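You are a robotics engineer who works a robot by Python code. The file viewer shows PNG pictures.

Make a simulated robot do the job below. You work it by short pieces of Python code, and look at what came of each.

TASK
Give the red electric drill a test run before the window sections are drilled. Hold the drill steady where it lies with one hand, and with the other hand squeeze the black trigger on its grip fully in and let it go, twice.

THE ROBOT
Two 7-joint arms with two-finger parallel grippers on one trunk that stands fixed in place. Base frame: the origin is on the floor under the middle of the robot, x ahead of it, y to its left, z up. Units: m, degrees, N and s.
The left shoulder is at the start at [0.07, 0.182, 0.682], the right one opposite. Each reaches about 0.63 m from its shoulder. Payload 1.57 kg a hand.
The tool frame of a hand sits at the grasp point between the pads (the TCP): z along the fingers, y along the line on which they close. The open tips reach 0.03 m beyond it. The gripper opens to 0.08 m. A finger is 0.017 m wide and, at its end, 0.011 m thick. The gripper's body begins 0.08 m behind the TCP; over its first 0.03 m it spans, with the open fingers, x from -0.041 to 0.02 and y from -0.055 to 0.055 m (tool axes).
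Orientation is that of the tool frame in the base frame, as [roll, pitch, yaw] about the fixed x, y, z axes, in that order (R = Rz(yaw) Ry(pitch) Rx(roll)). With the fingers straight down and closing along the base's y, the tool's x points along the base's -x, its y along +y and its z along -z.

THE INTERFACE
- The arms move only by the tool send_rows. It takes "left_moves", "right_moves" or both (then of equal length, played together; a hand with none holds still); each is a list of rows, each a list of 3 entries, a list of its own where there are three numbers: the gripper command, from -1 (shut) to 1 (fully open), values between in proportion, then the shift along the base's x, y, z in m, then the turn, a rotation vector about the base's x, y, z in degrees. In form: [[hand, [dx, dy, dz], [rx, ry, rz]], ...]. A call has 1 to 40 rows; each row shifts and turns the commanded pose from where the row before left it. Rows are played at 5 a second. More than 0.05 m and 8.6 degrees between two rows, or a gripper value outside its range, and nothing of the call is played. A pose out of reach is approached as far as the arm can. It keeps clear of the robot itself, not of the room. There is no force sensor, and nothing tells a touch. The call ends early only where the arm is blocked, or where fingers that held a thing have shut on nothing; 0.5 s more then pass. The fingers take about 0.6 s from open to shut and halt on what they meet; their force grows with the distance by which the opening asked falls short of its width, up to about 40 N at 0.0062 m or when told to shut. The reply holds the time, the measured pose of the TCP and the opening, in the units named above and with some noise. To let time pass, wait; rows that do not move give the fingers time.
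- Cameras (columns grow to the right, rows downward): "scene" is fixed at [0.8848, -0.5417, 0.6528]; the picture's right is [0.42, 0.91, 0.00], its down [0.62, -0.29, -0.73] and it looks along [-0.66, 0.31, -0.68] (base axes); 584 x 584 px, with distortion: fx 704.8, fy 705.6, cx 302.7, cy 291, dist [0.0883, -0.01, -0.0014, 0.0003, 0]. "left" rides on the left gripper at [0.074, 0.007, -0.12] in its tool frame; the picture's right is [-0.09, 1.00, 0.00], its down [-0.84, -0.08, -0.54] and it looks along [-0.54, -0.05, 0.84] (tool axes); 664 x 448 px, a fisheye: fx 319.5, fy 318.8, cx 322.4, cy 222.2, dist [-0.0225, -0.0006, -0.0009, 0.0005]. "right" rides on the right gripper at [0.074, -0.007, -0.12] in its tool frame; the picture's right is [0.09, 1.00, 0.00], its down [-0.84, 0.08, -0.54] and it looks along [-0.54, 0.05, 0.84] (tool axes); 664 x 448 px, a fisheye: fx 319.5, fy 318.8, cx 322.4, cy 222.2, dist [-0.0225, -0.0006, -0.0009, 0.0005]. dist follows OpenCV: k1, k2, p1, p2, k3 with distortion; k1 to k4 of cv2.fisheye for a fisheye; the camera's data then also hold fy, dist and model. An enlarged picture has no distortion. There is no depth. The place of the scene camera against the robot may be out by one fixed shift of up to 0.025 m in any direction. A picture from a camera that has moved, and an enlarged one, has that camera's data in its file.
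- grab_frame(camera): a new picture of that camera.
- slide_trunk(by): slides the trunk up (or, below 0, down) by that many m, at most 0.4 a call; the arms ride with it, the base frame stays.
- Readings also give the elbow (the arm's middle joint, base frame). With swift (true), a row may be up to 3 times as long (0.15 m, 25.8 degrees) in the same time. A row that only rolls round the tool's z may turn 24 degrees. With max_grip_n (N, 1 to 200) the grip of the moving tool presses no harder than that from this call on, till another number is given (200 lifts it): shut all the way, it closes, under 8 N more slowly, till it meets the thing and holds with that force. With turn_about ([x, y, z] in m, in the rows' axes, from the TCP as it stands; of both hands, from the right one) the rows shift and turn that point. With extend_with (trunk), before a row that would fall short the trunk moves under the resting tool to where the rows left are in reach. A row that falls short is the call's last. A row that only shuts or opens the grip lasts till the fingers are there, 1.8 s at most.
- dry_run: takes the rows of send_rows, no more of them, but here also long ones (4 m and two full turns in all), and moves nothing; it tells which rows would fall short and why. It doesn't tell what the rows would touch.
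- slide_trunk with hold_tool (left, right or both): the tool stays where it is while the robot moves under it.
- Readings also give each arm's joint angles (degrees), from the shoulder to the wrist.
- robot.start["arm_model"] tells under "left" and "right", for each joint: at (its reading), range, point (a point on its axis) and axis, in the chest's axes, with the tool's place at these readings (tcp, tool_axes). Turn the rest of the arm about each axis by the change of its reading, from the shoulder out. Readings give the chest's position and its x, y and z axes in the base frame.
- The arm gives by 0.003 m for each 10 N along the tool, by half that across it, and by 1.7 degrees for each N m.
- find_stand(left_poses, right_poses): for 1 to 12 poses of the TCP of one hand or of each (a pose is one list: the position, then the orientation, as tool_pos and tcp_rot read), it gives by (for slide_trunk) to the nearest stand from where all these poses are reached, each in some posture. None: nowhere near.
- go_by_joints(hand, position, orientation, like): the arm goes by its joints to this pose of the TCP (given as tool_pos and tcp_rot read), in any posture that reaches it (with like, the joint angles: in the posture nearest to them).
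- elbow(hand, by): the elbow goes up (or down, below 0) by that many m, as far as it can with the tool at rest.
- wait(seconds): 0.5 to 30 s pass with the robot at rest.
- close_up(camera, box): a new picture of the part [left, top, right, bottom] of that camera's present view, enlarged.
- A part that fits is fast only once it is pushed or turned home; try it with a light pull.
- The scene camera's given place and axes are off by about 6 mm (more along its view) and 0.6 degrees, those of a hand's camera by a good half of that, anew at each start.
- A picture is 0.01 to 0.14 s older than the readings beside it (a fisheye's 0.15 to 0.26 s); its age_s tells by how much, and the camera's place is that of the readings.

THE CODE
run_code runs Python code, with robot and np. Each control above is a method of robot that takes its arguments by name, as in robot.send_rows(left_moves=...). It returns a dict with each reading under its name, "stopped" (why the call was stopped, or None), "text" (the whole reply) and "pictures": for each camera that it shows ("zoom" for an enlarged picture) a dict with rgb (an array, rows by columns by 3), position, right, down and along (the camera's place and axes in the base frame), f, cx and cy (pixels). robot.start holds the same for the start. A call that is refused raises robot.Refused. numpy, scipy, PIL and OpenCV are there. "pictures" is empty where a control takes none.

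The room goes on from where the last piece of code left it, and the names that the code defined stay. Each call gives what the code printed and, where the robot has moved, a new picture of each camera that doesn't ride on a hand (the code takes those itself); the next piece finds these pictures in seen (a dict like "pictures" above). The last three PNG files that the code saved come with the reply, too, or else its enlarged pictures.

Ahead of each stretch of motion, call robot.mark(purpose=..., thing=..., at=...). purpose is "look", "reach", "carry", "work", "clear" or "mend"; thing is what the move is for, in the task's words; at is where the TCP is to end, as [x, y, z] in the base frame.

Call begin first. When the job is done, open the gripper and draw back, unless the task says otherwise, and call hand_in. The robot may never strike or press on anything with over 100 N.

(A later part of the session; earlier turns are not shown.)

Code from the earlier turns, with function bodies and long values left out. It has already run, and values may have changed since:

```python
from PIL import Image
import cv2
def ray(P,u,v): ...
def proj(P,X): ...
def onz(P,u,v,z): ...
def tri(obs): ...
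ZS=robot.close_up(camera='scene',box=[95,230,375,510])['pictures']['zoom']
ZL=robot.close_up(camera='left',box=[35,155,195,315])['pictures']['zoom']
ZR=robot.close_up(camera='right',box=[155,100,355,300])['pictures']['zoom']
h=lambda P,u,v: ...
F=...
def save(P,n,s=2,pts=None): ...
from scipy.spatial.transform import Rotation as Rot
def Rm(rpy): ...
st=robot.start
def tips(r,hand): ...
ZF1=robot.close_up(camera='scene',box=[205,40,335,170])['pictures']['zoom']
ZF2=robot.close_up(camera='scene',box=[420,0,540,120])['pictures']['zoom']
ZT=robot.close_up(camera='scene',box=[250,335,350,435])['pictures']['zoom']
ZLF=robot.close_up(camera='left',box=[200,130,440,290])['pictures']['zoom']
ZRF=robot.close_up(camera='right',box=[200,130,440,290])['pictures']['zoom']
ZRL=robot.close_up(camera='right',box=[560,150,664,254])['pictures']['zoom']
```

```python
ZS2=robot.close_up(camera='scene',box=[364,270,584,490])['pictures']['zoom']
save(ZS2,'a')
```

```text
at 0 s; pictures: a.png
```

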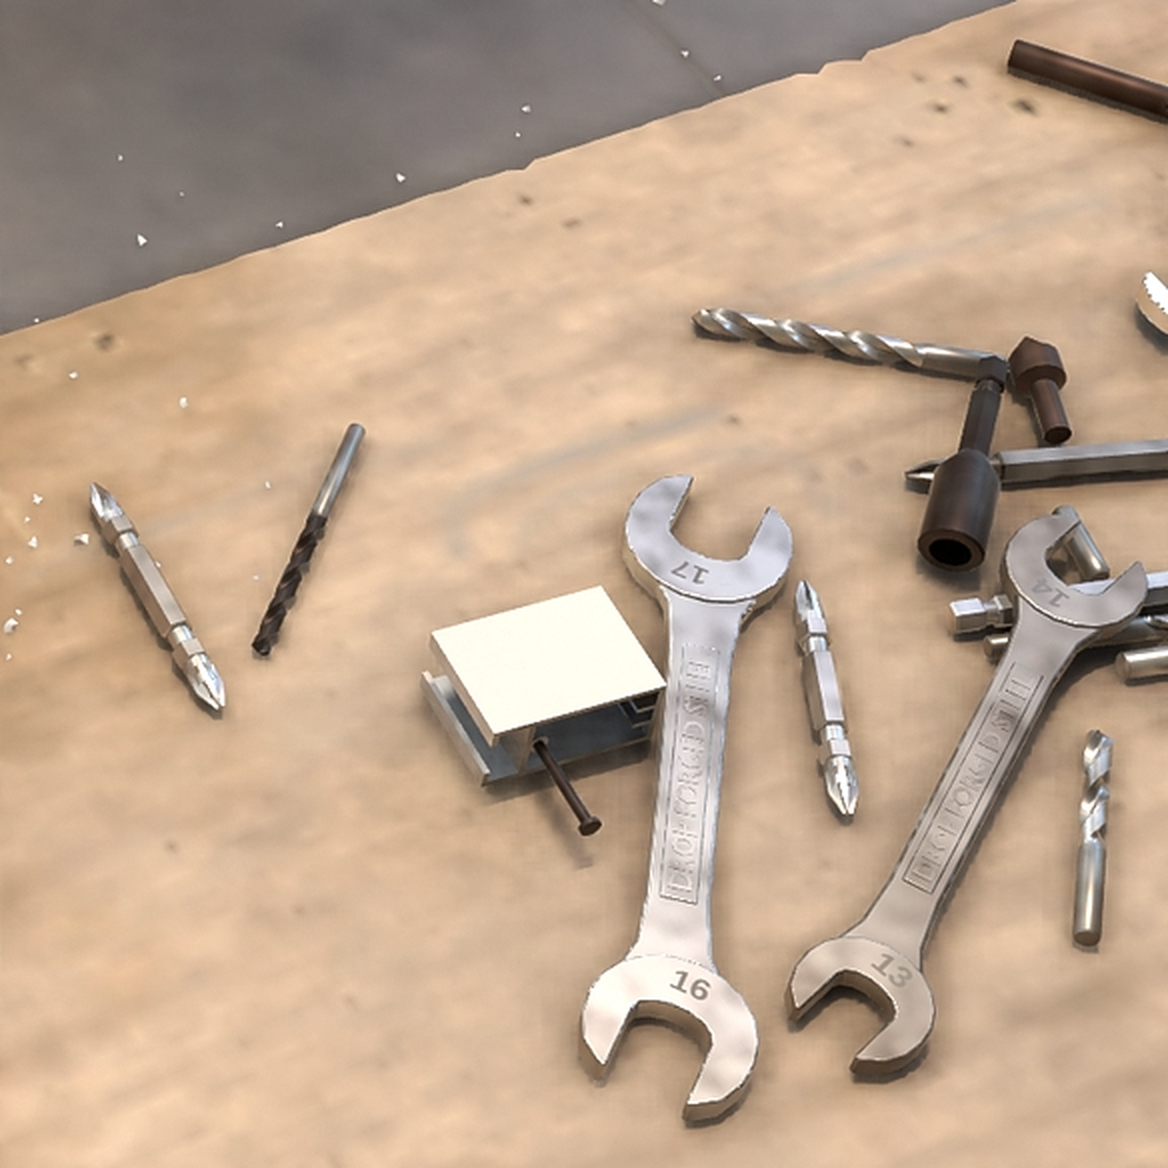

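```python
from scipy.optimize import least_squares
def corr(P,c):
    # c: shift (3) and rotvec (3) in the camera's own axes
    A=np.stack([P['right'],P['down'],P['along']],1)
    Q=dict(P);Q['position']=P['position']+A@c[:3]
    B=A@Rot.from_rotvec(c[3:]).as_matrix()
    Q['right'],Q['down'],Q['along']=B.T
    return Q
PT={}
for k,v in F.items():
    if k.startswith('chip') or k in('trig_corner_top','lock_top'): continue
    PT[k]=[(ci,)+h(P,*p) for ci,(P,p) in enumerate(zip([ZS,ZL,ZR],v)) if p]
PT['chip_a']=[(1,)+h(ZL,519,735),(2,)+h(ZR,78,732)]
G={'b1':[(430,633),(207,1011),(966,931)],'b2':[(599,586),(335,1011),(1090,952)],'b3':[(666,684),(342,1078),(1062,1020)],'b4':[(493,733),(218,1077),(941,1001)],
'scr':[(589,826),(269,1105),(953,1036)],'knot':[(104,342),(82,670),(994,563)],'floor1':[(142,240),(161,546),(1122,451)],'floor2':[(280,225),(286,565),(1232,492)],
'floor3':[(401,177),(413,549),None],'floor4':[(718,78),(749,527),None],'knot2':[(1023,106),(960,673),None]}
for k,v in G.items(): PT[k]=[(ci,)+h(P,*p) for ci,(P,p) in enumerate(zip([ZS2,ZLF,ZRF],v)) if p]
PT['knot3']=[(0,)+h(ZS,105,829),(1,)+h(ZL,481,606),(2,)+h(ZR,121,542)]
# finger corners: cam, pic,u,v, reading, hand, side, xsign
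FG=[(0,)+h(ZF1,868,686)+(st,'right',1,1),(0,)+h(ZF1,926,748)+(st,'right',1,-1),(0,)+h(ZF1,288,896)+(st,'right',-1,-1),
(0,)+h(ZF2,761,580)+(st,'left',1,1),(0,)+h(ZF2,839,635)+(st,'left',1,-1),(0,)+h(ZF2,293,758)+(st,'left',-1,-1),
(1,)+h(ZLF,263,534)+(st,'left',-1,1),(1,)+h(ZLF,298,668)+(st,'left',-1,-1),(1,)+h(ZLF,1057,464)+(st,'left',1,1),(1,)+h(ZLF,1051,608)+(st,'left',1,-1),
(2,)+h(ZRF,306,478)+(st,'right',-1,1),(2,)+h(ZRF,313,620)+(st,'right',-1,-1),(2,)+h(ZRF,1093,541)+(st,'right',1,1),(2,)+h(ZRF,1060,676)+(st,'right',1,-1)]
def fpt(r,hand,s,xs,g):
    return np.array(r[hand+'_tool_pos'])+Rm(r[hand+'_tcp_rot'])@np.array([xs*g[0],s*(r[hand+'_width']/2+g[2]),g[1]])
def fit():
    names=list(PT)
    X0=np.concatenate([tri([o[1:] for o in PT[k]])[0] for k in names])
    def res(p,verbose=False):
        C=p[:18].reshape(3,6);g=p[18:21];X=p[21:].reshape(-1,3);r=[]
        for k,x in zip(names,X):
            e=[]
            for ci,P,u,v in PT[k]:
                d=(proj(corr(P,C[ci]),x)[0]-[u,v])/P['f']*np.dot(x-P['position'],P['along']);r+=list(d/0.0005);e.append(np.linalg.norm(d)*1000)
            if k.startswith('floor'): r.append((x[2]-0.0007)/0.001)
            if verbose: print(k,x,np.round(e,1))
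        for ci,P,u,v,rd,hand,s,xs in FG:
            x=fpt(rd,hand,s,xs,g);d=(proj(corr(P,C[ci]),x)[0]-[u,v])/P['f']*np.dot(x-P['position'],P['along']);r+=list(d/0.0005)
            if verbose: print(ci,hand,np.round(d*1000,1))
        r+=list(C[0,:3]/0.015)+list(C[0,3:]/0.008)+list(C[1:,:3].ravel()/0.003)+list(C[1:,3:].ravel()/0.005)
        r+=list((g-[0.0085,0.03,0])/[0.001,0.001,0.0005])
        return np.array(r)
    s=least_squares(res,np.concatenate([np.zeros(18),[.0085,.03,0],X0]),loss='soft_l1',x_scale=0.001)
    res(s.x,True);print(s.x[:18].reshape(3,6),s.x[18:21])
    return s.x[:18].reshape(3,6),dict(zip(names,s.x[21:].reshape(-1,3)))
C,XP=fit()
```

```text
label_TL [ 0.3321 -0.3834  0.0734] [0.3 0.1 0.1]
label_TR [ 0.351  -0.3439  0.0741] [0.2 0.3 0.5]
label_BR [ 0.3706 -0.3534  0.0719] [0.2 0.1 0.2]
label_BL [ 0.3514 -0.393   0.071 ] [0.1 0. ]
screw_low [ 0.491  -0.3689  0.0455] [0.2 0.2 0.1]
bit_tip [ 0.2697 -0.5292  0.038 ] [0.2 0.1]
screw_top [ 0.3415 -0.3258  0.0715] [0.2 0.3 0.2]
vent1_top [ 0.3549 -0.3326  0.0747] [0.2 0.1 0.1]
vent5_bot [ 0.3869 -0.3234  0.0711] [0.2 0.1 0.3]
chip_a [ 0.4268 -0.5607  0.0113] [0.2 0.2]
b1 [ 0.4843 -0.1985  0.026 ] [0.1 0.1 0.1]
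b2 [ 0.4886 -0.1585  0.0259] [0.1 0.4 0.4]
b3 [ 0.5167 -0.1617  0.0267] [0.  0.2 0.2]
b4 [ 0.5123 -0.2016  0.0267] [0.1 0.2 0.3]
scr [ 0.5351 -0.1921  0.0176] [0.1 0.1 0.1]
knot [ 0.3679 -0.2096  0.0087] [0.1 0.2 0.2]
floor1 [ 0.3353 -0.1797  0.0006] [0. 0. 0.]
floor2 [ 0.3446 -0.1464  0.0004] [0.2 0.1 0.2]
floor3 [ 0.3428 -0.11    0.0006] [0.1 0.1]
floor4 [ 0.3452 -0.0161  0.0003] [0.2 0.2]
knot2 [0.3925 0.0406 0.0086] [0.2 0.2]
knot3 [ 0.3728 -0.5401  0.0092] [0.4 0.2 0.4]
0 right [-0.2 -0.1]
0 right [-0.2 -0. ]
0 right [ 0.2 -0. ]
0 left [0.  0.1]
0 left [ 0.2 -0.1]
0 left [-0.1  0.1]
1 left [ 0.1 -0.1]
1 left [0.1 0.1]
1 left [0.  0.1]
1 left [ 0.1 -0. ]
2 right [0. 0.]
2 right [-0.1 -0.1]
2 right [-0.1 -0.1]
2 right [-0.1 -0.1]
[[-0.0204  0.0049  0.0039  0.0008  0.004  -0.0053]
 [ 0.0031 -0.0022 -0.0041 -0.0011 -0.0022  0.0012]
 [-0.0009 -0.0028 -0.0069  0.0011 -0.0008  0.0039]] [0.0082 0.0293 0.0009]
at 0 s; pictures: none, as the robot has not moved
```

```python
U=(XP['label_TR']+XP['label_BR']-XP['label_TL']-XP['label_BL']);U/=np.linalg.norm(U)
V=(XP['label_BL']+XP['label_BR']-XP['label_TL']-XP['label_TR']);V-=U*(V@U);V/=np.linalg.norm(V)
W=np.cross(V,U);print(U,V,W)
O=XP['bit_tip']
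D=lambda X:np.array([(X-O)@U,(X-O)@V,(X-O)@W])
B=lambda u,v,w:O+u*U+v*V+w*W
for k in list(XP)[:8]:print(k,D(XP[k]))
cS=lambda P:corr(P,C[0]);cL=lambda P:corr(P,C[1]);cR=lambda P:corr(P,C[2])
for k in ('trig_corner_top','lock_top'):
    X,r=tri([h(P,*p) for P,p in zip([cS(ZS),cL(ZL),cR(ZR)],F[k])]);print(k,X,D(X),np.array(r))
X,r=tri([h(cL(ZL),640,420),h(cR(ZR),634,316)]);print('green',X,D(X),r)
X,r=tri([h(cL(ZL),738,434),h(cR(ZR),757,361)]);print('seam front',X,D(X),r)
X,r=tri([h(cL(ZL),1071,538),h(cR(ZR),1149,578)]);print('seam rear',X,D(X),r)
def rect(P,name,w=0,ur=(0,0.32),vr=(-0.1,0.2),s=4000):
    us=np.arange(ur[0],ur[1],1/s);vs=np.arange(vr[0],vr[1],1/s)
    uu,vv=np.meshgrid(us,vs)
    X=O+uu.reshape(-1,1)*U+vv.reshape(-1,1)*V+w*W
    m=proj(P,X).reshape(len(vs),len(us),2).astype(np.float32)
    im=cv2.remap(P['rgb'],m[...,0],m[...,1],cv2.INTER_CUBIC);ov=im.copy()
    for a in np.arange(np.ceil(ur[0]*100),ur[1]*100):
        x=int(round((a/100-ur[0])*s));cv2.line(ov,(x,0),(x,len(vs)),(0,255,255),1);cv2.putText(im,str(int(a)),(x+2,14),0,.45,(255,255,0),1);cv2.putText(ov,str(int(a)),(x+2,14),0,.45,(255,255,0),1)
    for a in np.arange(np.ceil(vr[0]*100),vr[1]*100):
        y=int(round((a/100-vr[0])*s));cv2.line(ov,(0,y),(len(us),y),(0,255,255),1);cv2.putText(im,str(int(a)),(2,y-2),0,.45,(255,255,0),1);cv2.putText(ov,str(int(a)),(2,y-2),0,.45,(255,255,0),1)
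    Image.fromarray(cv2.addWeighted(im,.7,ov,.3,0)).save(name+'.png')
rect(cS(ZS),'a');rect(cR(ZR),'b');rect(cS(ZT),'c',w=0.007,ur=(0.18,0.28),vr=(0.01,0.11),s=10000)
```

```text
[0.4339 0.9007 0.0189] [ 0.8967 -0.4298 -0.1058] [ 0.0872 -0.0629  0.9942]
label_TL [ 0.1591 -0.0104  0.0315]
label_TR [ 0.2029 -0.0105  0.0314]
label_BR [0.2028 0.0113 0.0315]
label_BL [0.1587 0.0113 0.0314]
screw_low [0.2406 0.1288 0.0167]
bit_tip [0. 0. 0.]
screw_top [ 0.215  -0.0266  0.0268]
vent1_top [ 0.2148 -0.012   0.0316]
trig_corner_top [ 0.4204 -0.3834  0.0394] [0.1967 0.0723 0.0053] [0.0002 0.0004 0.0003]
lock_top [ 0.4173 -0.3468  0.0562] [0.2287 0.052  0.0195] [0.0003 0.0009 0.0009]
green [ 0.2956 -0.4056  0.0437] [ 0.1227 -0.0305  0.0002] [np.float64(4.210614420449513e-05), np.float64(4.210614420444399e-05)]
seam front [ 0.3032 -0.381   0.0423] [ 0.1482 -0.0341 -0.0021] [np.float64(7.050241724317893e-05), np.float64(7.050241724314038e-05)]
seam rear [ 0.3441 -0.2951  0.0464] [ 0.2434 -0.0348  0.0001] [np.float64(0.0007083639606504448), np.float64(0.0007083639606505586)]
at 0 s; pictures: a.png, b.png, c.png
```

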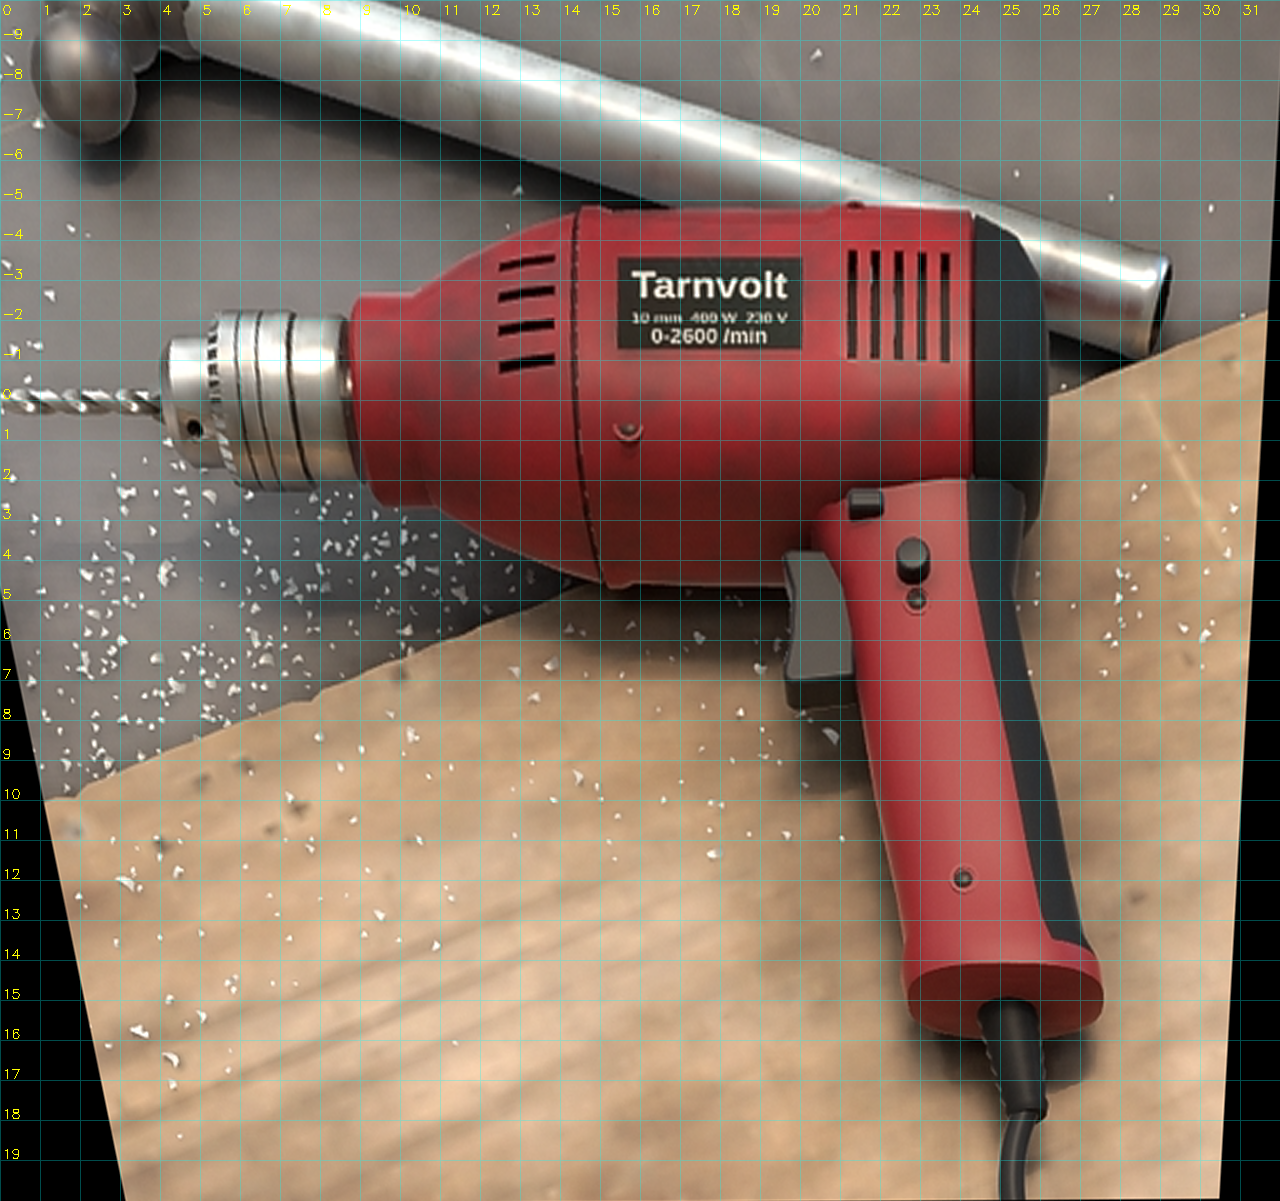

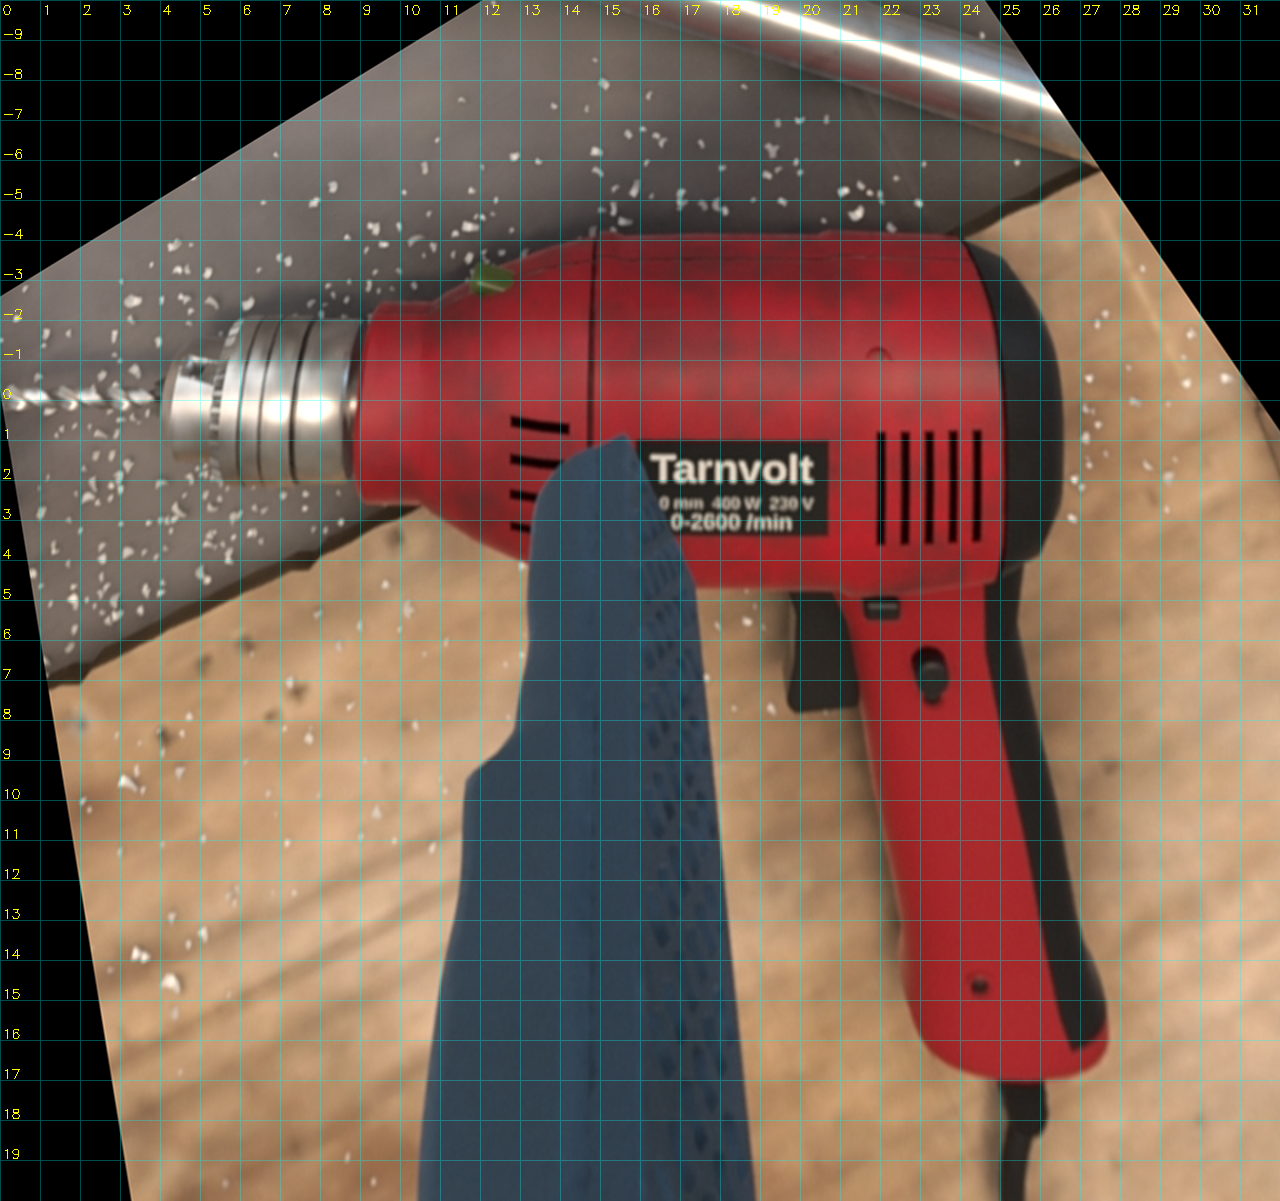

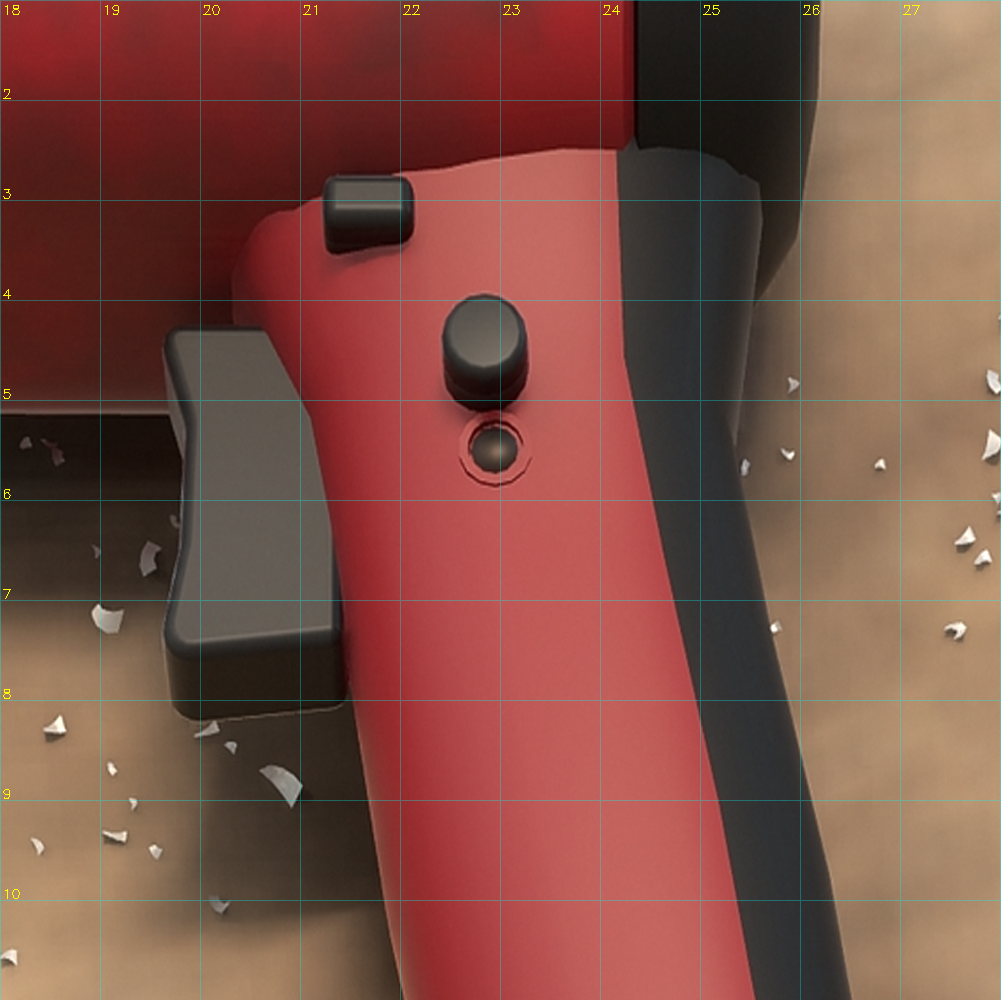

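```python
AM=st['arm_model']
def fk(hand,q,chest=np.array([0.0011,-0.002,0.6824-0.319]),CA=np.array(st['chest axes']).T):
    m=AM[hand];R=np.eye(3);t=np.zeros(3);pts=[]
    for i in range(7):
        p=np.array(m['point'][i]);a=np.array(m['axis'][i]);a=a/np.linalg.norm(a)
        pts.append(R@p+t)
        Ri=Rot.from_rotvec(a*np.radians(q[i]-m['at'][i])).as_matrix()
        t=t+R@(p-Ri@p);R=R@Ri
    T=Rot.from_matrix(np.array(m['tool_axes']).T).as_matrix()
    return chest+CA@(R@np.array(m['tcp'])+t),CA@R@T,np.array([chest+CA@p for p in pts])
print(fk('left',st['left_joint angles'],np.array(st['chest position']))[:2])
lo,hi=np.array(AM['left']['range']).T
for name,X in [('corner',B(.245,-.028,.022)),('top rear',B(.24,-.015,.031)),('top mid rear',B(.24,0,.0315)),('top .22',B(.22,0,.0315)),('axis',B(.24,0,0)),('cap',B(.262,0,0))]:
    def f(q):
        p,R,_=fk('left',q);return np.r_[p+R[:,2]*.0293-X,1e-6*(q-np.array([40,-20,-80,30,0,0,0]))]
    s=least_squares(f,[40,-20,-80,30,0,-10,0],bounds=(lo,hi));p,R,pts=fk('left',s.x)
    print(name,X,'miss',np.linalg.norm(s.fun[:3]).round(4),s.x.round(1),'z',R[:,2],'elbow',pts[3],'wrist',pts[5])
    try:
        r=robot.find_stand(left_poses=[list(p)+list(Rot.from_matrix(R).as_euler('xyz',degrees=True))]);print('   ',r['text'])
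    except Exception as e: print(e)
```

```text
(array([ 0.2262, -0.0263,  0.2859]), array([[-1.    ,  0.0003,  0.0005],
       [ 0.0003,  1.    , -0.0001],
       [-0.0005, -0.0001, -1.    ]]))
corner [ 0.3528 -0.2979  0.0674] miss 0.0 [ 37.6 -20.  -82.1  40.1  -0.2   8.2   0. ] z [ 0.3079 -0.9228 -0.2317] elbow [0.1935 0.0856 0.2086] wrist [ 0.2791 -0.0771  0.1229]
    by: None
top rear [ 0.3631 -0.3085  0.0749] miss 0.0 [ 42.9 -22.9 -86.4  42.3   0.3  -3.3  -0. ] z [ 0.3499 -0.8809 -0.3189] elbow [0.2024 0.0756 0.2231] wrist [ 0.2793 -0.0977  0.1512]
    by: None
top mid rear [ 0.3765 -0.315   0.0738] miss 0.0104 [ 46.6 -23.  -90.   42.9  -0.1  -6.3  14.7] z [ 0.3678 -0.8625 -0.3475] elbow [0.2102 0.0753 0.2311] wrist [ 0.2847 -0.0996  0.1606]
    by: None
top .22 [ 0.3679 -0.333   0.0735] miss 0.0231 [ 45.8 -23.  -90.   44.7  -0.2  -6.3  15.1] z [ 0.3435 -0.8777 -0.3343] elbow [0.2082 0.0753 0.2291] wrist [ 0.2777 -0.1027  0.1611]
    by: None
axis [ 0.3738 -0.313   0.0425] miss 0.0193 [ 43.4 -23.  -90.   40.7  -0.2  -6.3  14.8] z [ 0.3713 -0.8416 -0.3922] elbow [0.2026 0.0753 0.2235] wrist [ 0.2778 -0.0954  0.1439]
    by: None
cap [ 0.3833 -0.2932  0.0429] miss 0.0063 [ 44.3 -23.  -90.   38.6  -0.2  -6.3  -0. ] z [ 0.3983 -0.8218 -0.4074] elbow [0.2048 0.0753 0.2257] wrist [ 0.2855 -0.0914  0.143 ]
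    by: None
at 0 s; pictures: scene
```

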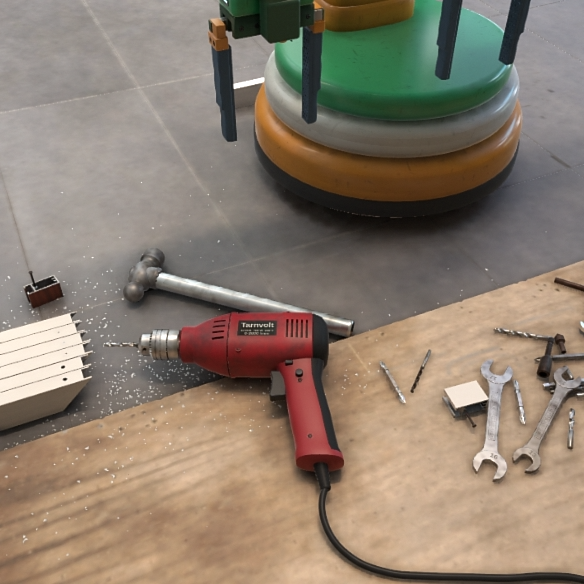

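```python
import time
rpy=lambda R:[float(x) for x in Rot.from_matrix(R).as_euler('xyz',degrees=True)]
def fs(p,R,hand='left'):
    r=robot.find_stand(**{hand+'_poses':[[float(x) for x in p]+rpy(R)]});return r
t=time.time()
r=fs(np.array(st['left_tool_pos']),Rm(st['left_tcp_rot']));print(r,time.time()-t)
for q1 in (40,50,70):
  for q2 in (-23,-20,-17,-12,-5):
    for q7 in (0,):
        q=[q1,q2,-90,42,0,-6,q7];p,R,pts=fk('left',q)
        print(q,p,'tip',p+R[:,2]*.03,'x',R[:,0],fs(p,R)['text'])
print(time.time()-t)
```

```text
{'stopped': None, 'text': 'by: 0.0', 'by': 0.0, 'pictures': {}} 0.10612320899963379
[40, -23, -90, 42, 0, -6, 0] [ 0.3314 -0.2779  0.0522] tip [ 0.3413 -0.3036  0.0404] x [ 0.551   0.5152 -0.6565] by: None
[40, -20, -90, 42, 0, -6, 0] [ 0.3465 -0.256   0.0343] tip [ 0.3573 -0.2809  0.0214] x [ 0.5329  0.5593 -0.635 ] by: None
[40, -17, -90, 42, 0, -6, 0] [ 0.3608 -0.233   0.0172] tip [ 0.3724 -0.2569  0.0034] x [ 0.5134  0.6019 -0.6117] by: None
[40, -12, -90, 42, 0, -6, 0] [ 0.3829 -0.192  -0.0091] tip [ 0.3958 -0.2143 -0.0245] x [ 0.4777  0.6693 -0.5692] by: None
[40, -5, -90, 42, 0, -6, 0] [ 0.4098 -0.13   -0.0412] tip [ 0.4244 -0.1497 -0.0586] x [ 0.4217  0.7548 -0.5024] by: None
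[50, -23, -90, 42, 0, -6, 0] [ 0.3814 -0.2779  0.1023] tip [ 0.3933 -0.3036  0.0924] x [ 0.6566  0.5152 -0.5509] by: None
[50, -20, -90, 42, 0, -6, 0] [ 0.3994 -0.256   0.0872] tip [ 0.4123 -0.2809  0.0764] x [ 0.6351  0.5593 -0.5328] by: None
[50, -17, -90, 42, 0, -6, 0] [ 0.4165 -0.233   0.0729] tip [ 0.4303 -0.2569  0.0613] x [ 0.6118  0.6019 -0.5132] by: None
[50, -12, -90, 42, 0, -6, 0] [ 0.4428 -0.192   0.0508] tip [ 0.4582 -0.2143  0.0379] x [ 0.5692  0.6693 -0.4776] by: None
[50, -5, -90, 42, 0, -6, 0] [ 0.4749 -0.13    0.0239] tip [ 0.4922 -0.1497  0.0093] x [ 0.5025  0.7548 -0.4216] by: None
[70, -23, -90, 42, 0, -6, 0] [ 0.4519 -0.2779  0.2244] tip [ 0.4664 -0.3036  0.2191] x [ 0.8054  0.5152 -0.2931] by: None
[70, -20, -90, 42, 0, -6, 0] [ 0.4739 -0.256   0.2164] tip [ 0.4897 -0.2809  0.2106] x [ 0.779   0.5593 -0.2834] by: None
[70, -17, -90, 42, 0, -6, 0] [ 0.4949 -0.233   0.2087] tip [ 0.5119 -0.2569  0.2026] x [ 0.7504  0.6019 -0.273 ] by: None
[70, -12, -90, 42, 0, -6, 0] [ 0.5272 -0.192   0.197 ] tip [ 0.5461 -0.2143  0.1901] x [ 0.6983  0.6693 -0.2541] by: None
[70, -5, -90, 42, 0, -6, 0] [ 0.5665 -0.13    0.1827] tip [ 0.5878 -0.1497  0.1749] x [ 0.6164  0.7548 -0.2243] by: None
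1.641953945159912
at 0 s; pictures: scene
```

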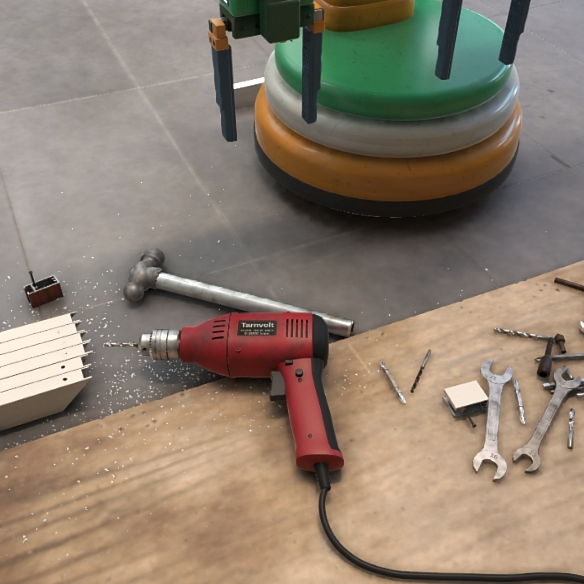

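```python
ch0=np.array(st['chest position'])
pl=np.array(st['left_tool_pos']);Rl=Rm(st['left_tcp_rot'])
def row(p0,R0,p1,R1,g=1): return [float(g),[float(x) for x in p1-p0],[float(x) for x in Rot.from_matrix(R1@R0.T).as_rotvec(degrees=True)]]
for q1 in (45,70):
  for q2 in (-23,-20,-17,-12,-5):
        q=[q1,q2,-90,42,0,-6,90];p,R,pts=fk('left',q,ch0)
        print(q,p,'x',R[:,0],fs(p,R)['text'])
        r=robot.dry_run(left_moves=[row(pl,Rl,p,R)]);print('    ',r['text'])
print(r.keys())
```

```text
[45, -23, -90, 42, 0, -6, 90] [ 0.3575 -0.2779  0.3952] x [-0.707  -0.0001 -0.7072] by: -0.2
     left hand would fall short: row 1 (row 1: the arm would meet the robot's body; short by 0.022 m and 5.0 degrees; the last pose is in reach with the trunk moved by -0.05 m; with extend_with the robot looks for a place from which the rows are in reach)
[45, -20, -90, 42, 0, -6, 90] [ 0.3741 -0.256   0.3786] x [-0.707  -0.0001 -0.7072] by: -0.2
     left hand would fall short: row 1 (row 1: the arm would meet the robot's body; short by 0.011 m and 3.0 degrees; the last pose is in reach with the trunk moved by -0.05 m; with extend_with the robot looks for a place from which the rows are in reach)
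[45, -17, -90, 42, 0, -6, 90] [ 0.3899 -0.233   0.3628] x [-0.707  -0.0001 -0.7072] by: -0.3
     every row is in reach
[45, -12, -90, 42, 0, -6, 90] [ 0.4142 -0.192   0.3385] x [-0.707  -0.0001 -0.7072] by: -0.2
     every row is in reach
[45, -5, -90, 42, 0, -6, 90] [ 0.4438 -0.13    0.3089] x [-0.707  -0.0001 -0.7072] by: -0.2
     every row is in reach
[70, -23, -90, 42, 0, -6, 90] [ 0.4519 -0.2779  0.5434] x [-0.3419 -0.0001 -0.9397] by: -0.1
     every row is in reach
[70, -20, -90, 42, 0, -6, 90] [ 0.474  -0.256   0.5354] x [-0.3419 -0.0001 -0.9398] by: -0.1
     every row is in reach
[70, -17, -90, 42, 0, -6, 90] [ 0.4949 -0.233   0.5278] x [-0.3419 -0.0001 -0.9398] by: -0.1
     every row is in reach
[70, -12, -90, 42, 0, -6, 90] [ 0.5272 -0.192   0.516 ] x [-0.3419 -0.0001 -0.9398] by: -0.1
     every row is in reach
[70, -5, -90, 42, 0, -6, 90] [ 0.5665 -0.13    0.5017] x [-0.3418 -0.0001 -0.9398] by: -0.1
     every row is in reach
dict_keys(['stopped', 'text', 'every row is in reach', 'pictures'])
at 0 s; pictures: scene
```

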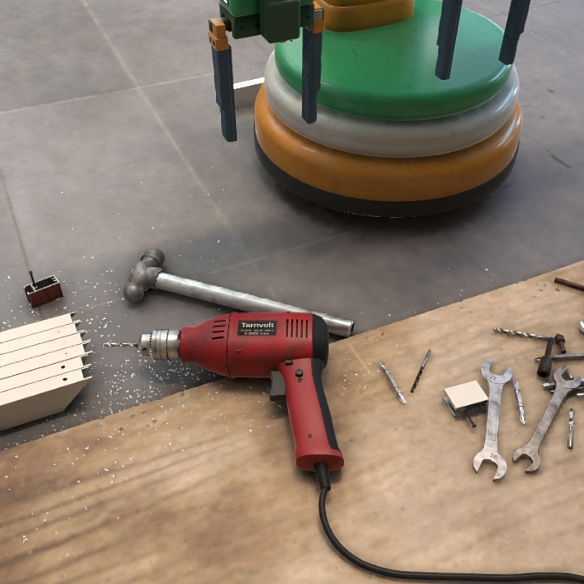

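```python
import re
for q1 in (40,45,48,51,54,58):
  out=[]
  for q2 in (-15,-16,-17,-18,-19,-20,-21,-22,-23):
        q=[q1,q2,-90,42,0,-6,90];p,R,pts=fk('left',q,ch0)
        r=robot.dry_run(left_moves=[row(pl,Rl,p,R)])['text']
        m=re.search(r'short by ([\d.]+) m(?: and ([\d.]+))?',r)
        out.append(f"{q2}:"+('ok' if 'every row' in r else (str(m.groups()) if m else r[:90])))
  print(q1,*out)
ZL2=robot.close_up(camera='left',box=[125,175,205,255])['pictures']['zoom']
ZR2=robot.close_up(camera='right',box=[280,140,380,240])['pictures']['zoom']
ZS3=robot.close_up(camera='scene',box=[270,290,370,390])['pictures']['zoom']
def ring(u,s,n=2.9,N=48):
    t=np.linspace(0,2*np.pi,N,endpoint=False)
    return [B(u,s*.035*np.sign(np.cos(a))*abs(np.cos(a))**(2/n),s*.0315*np.sign(np.sin(a))*abs(np.sin(a))**(2/n)) for a in t]
pts=ring(.244,1)+ring(.255,.85)+ring(.262,.5)
save(cL(ZL2),'a',pts=pts);save(cR(ZR2),'b',pts=pts);save(cS(ZS3),'c',pts=pts)
```

```text
40 -15:ok -16:ok -17:('0.01', '3.0') -18:('0.011', '3.0') -19:('0.011', '3.0') -20:('0.011', '3.0') -21:('0.02', '5.0') -22:('0.02', '5.0') -23:('0.021', '5.0')
45 -15:ok -16:ok -17:ok -18:ok -19:('0.01', '3.0') -20:('0.011', '3.0') -21:('0.011', '3.0') -22:('0.011', '3.0') -23:('0.022', '5.0')
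48 -15:ok -16:ok -17:ok -18:ok -19:ok -20:('0.011', '3.0') -21:('0.011', '3.0') -22:('0.011', '3.0') -23:('0.012', '3.0')
51 -15:ok -16:ok -17:ok -18:ok -19:ok -20:ok -21:('0.012', '3.0') -22:('0.012', '3.0') -23:('0.012', '3.0')
54 -15:ok -16:ok -17:ok -18:ok -19:ok -20:ok -21:('0.024', '6.0') -22:('0.012', '3.0') -23:('0.012', '3.0')
58 -15:ok -16:ok -17:ok -18:ok -19:ok -20:ok -21:ok -22:('0.012', '3.0') -23:('0.012', '3.0')
at 0 s; pictures: scene, a.png, b.png, c.png
```

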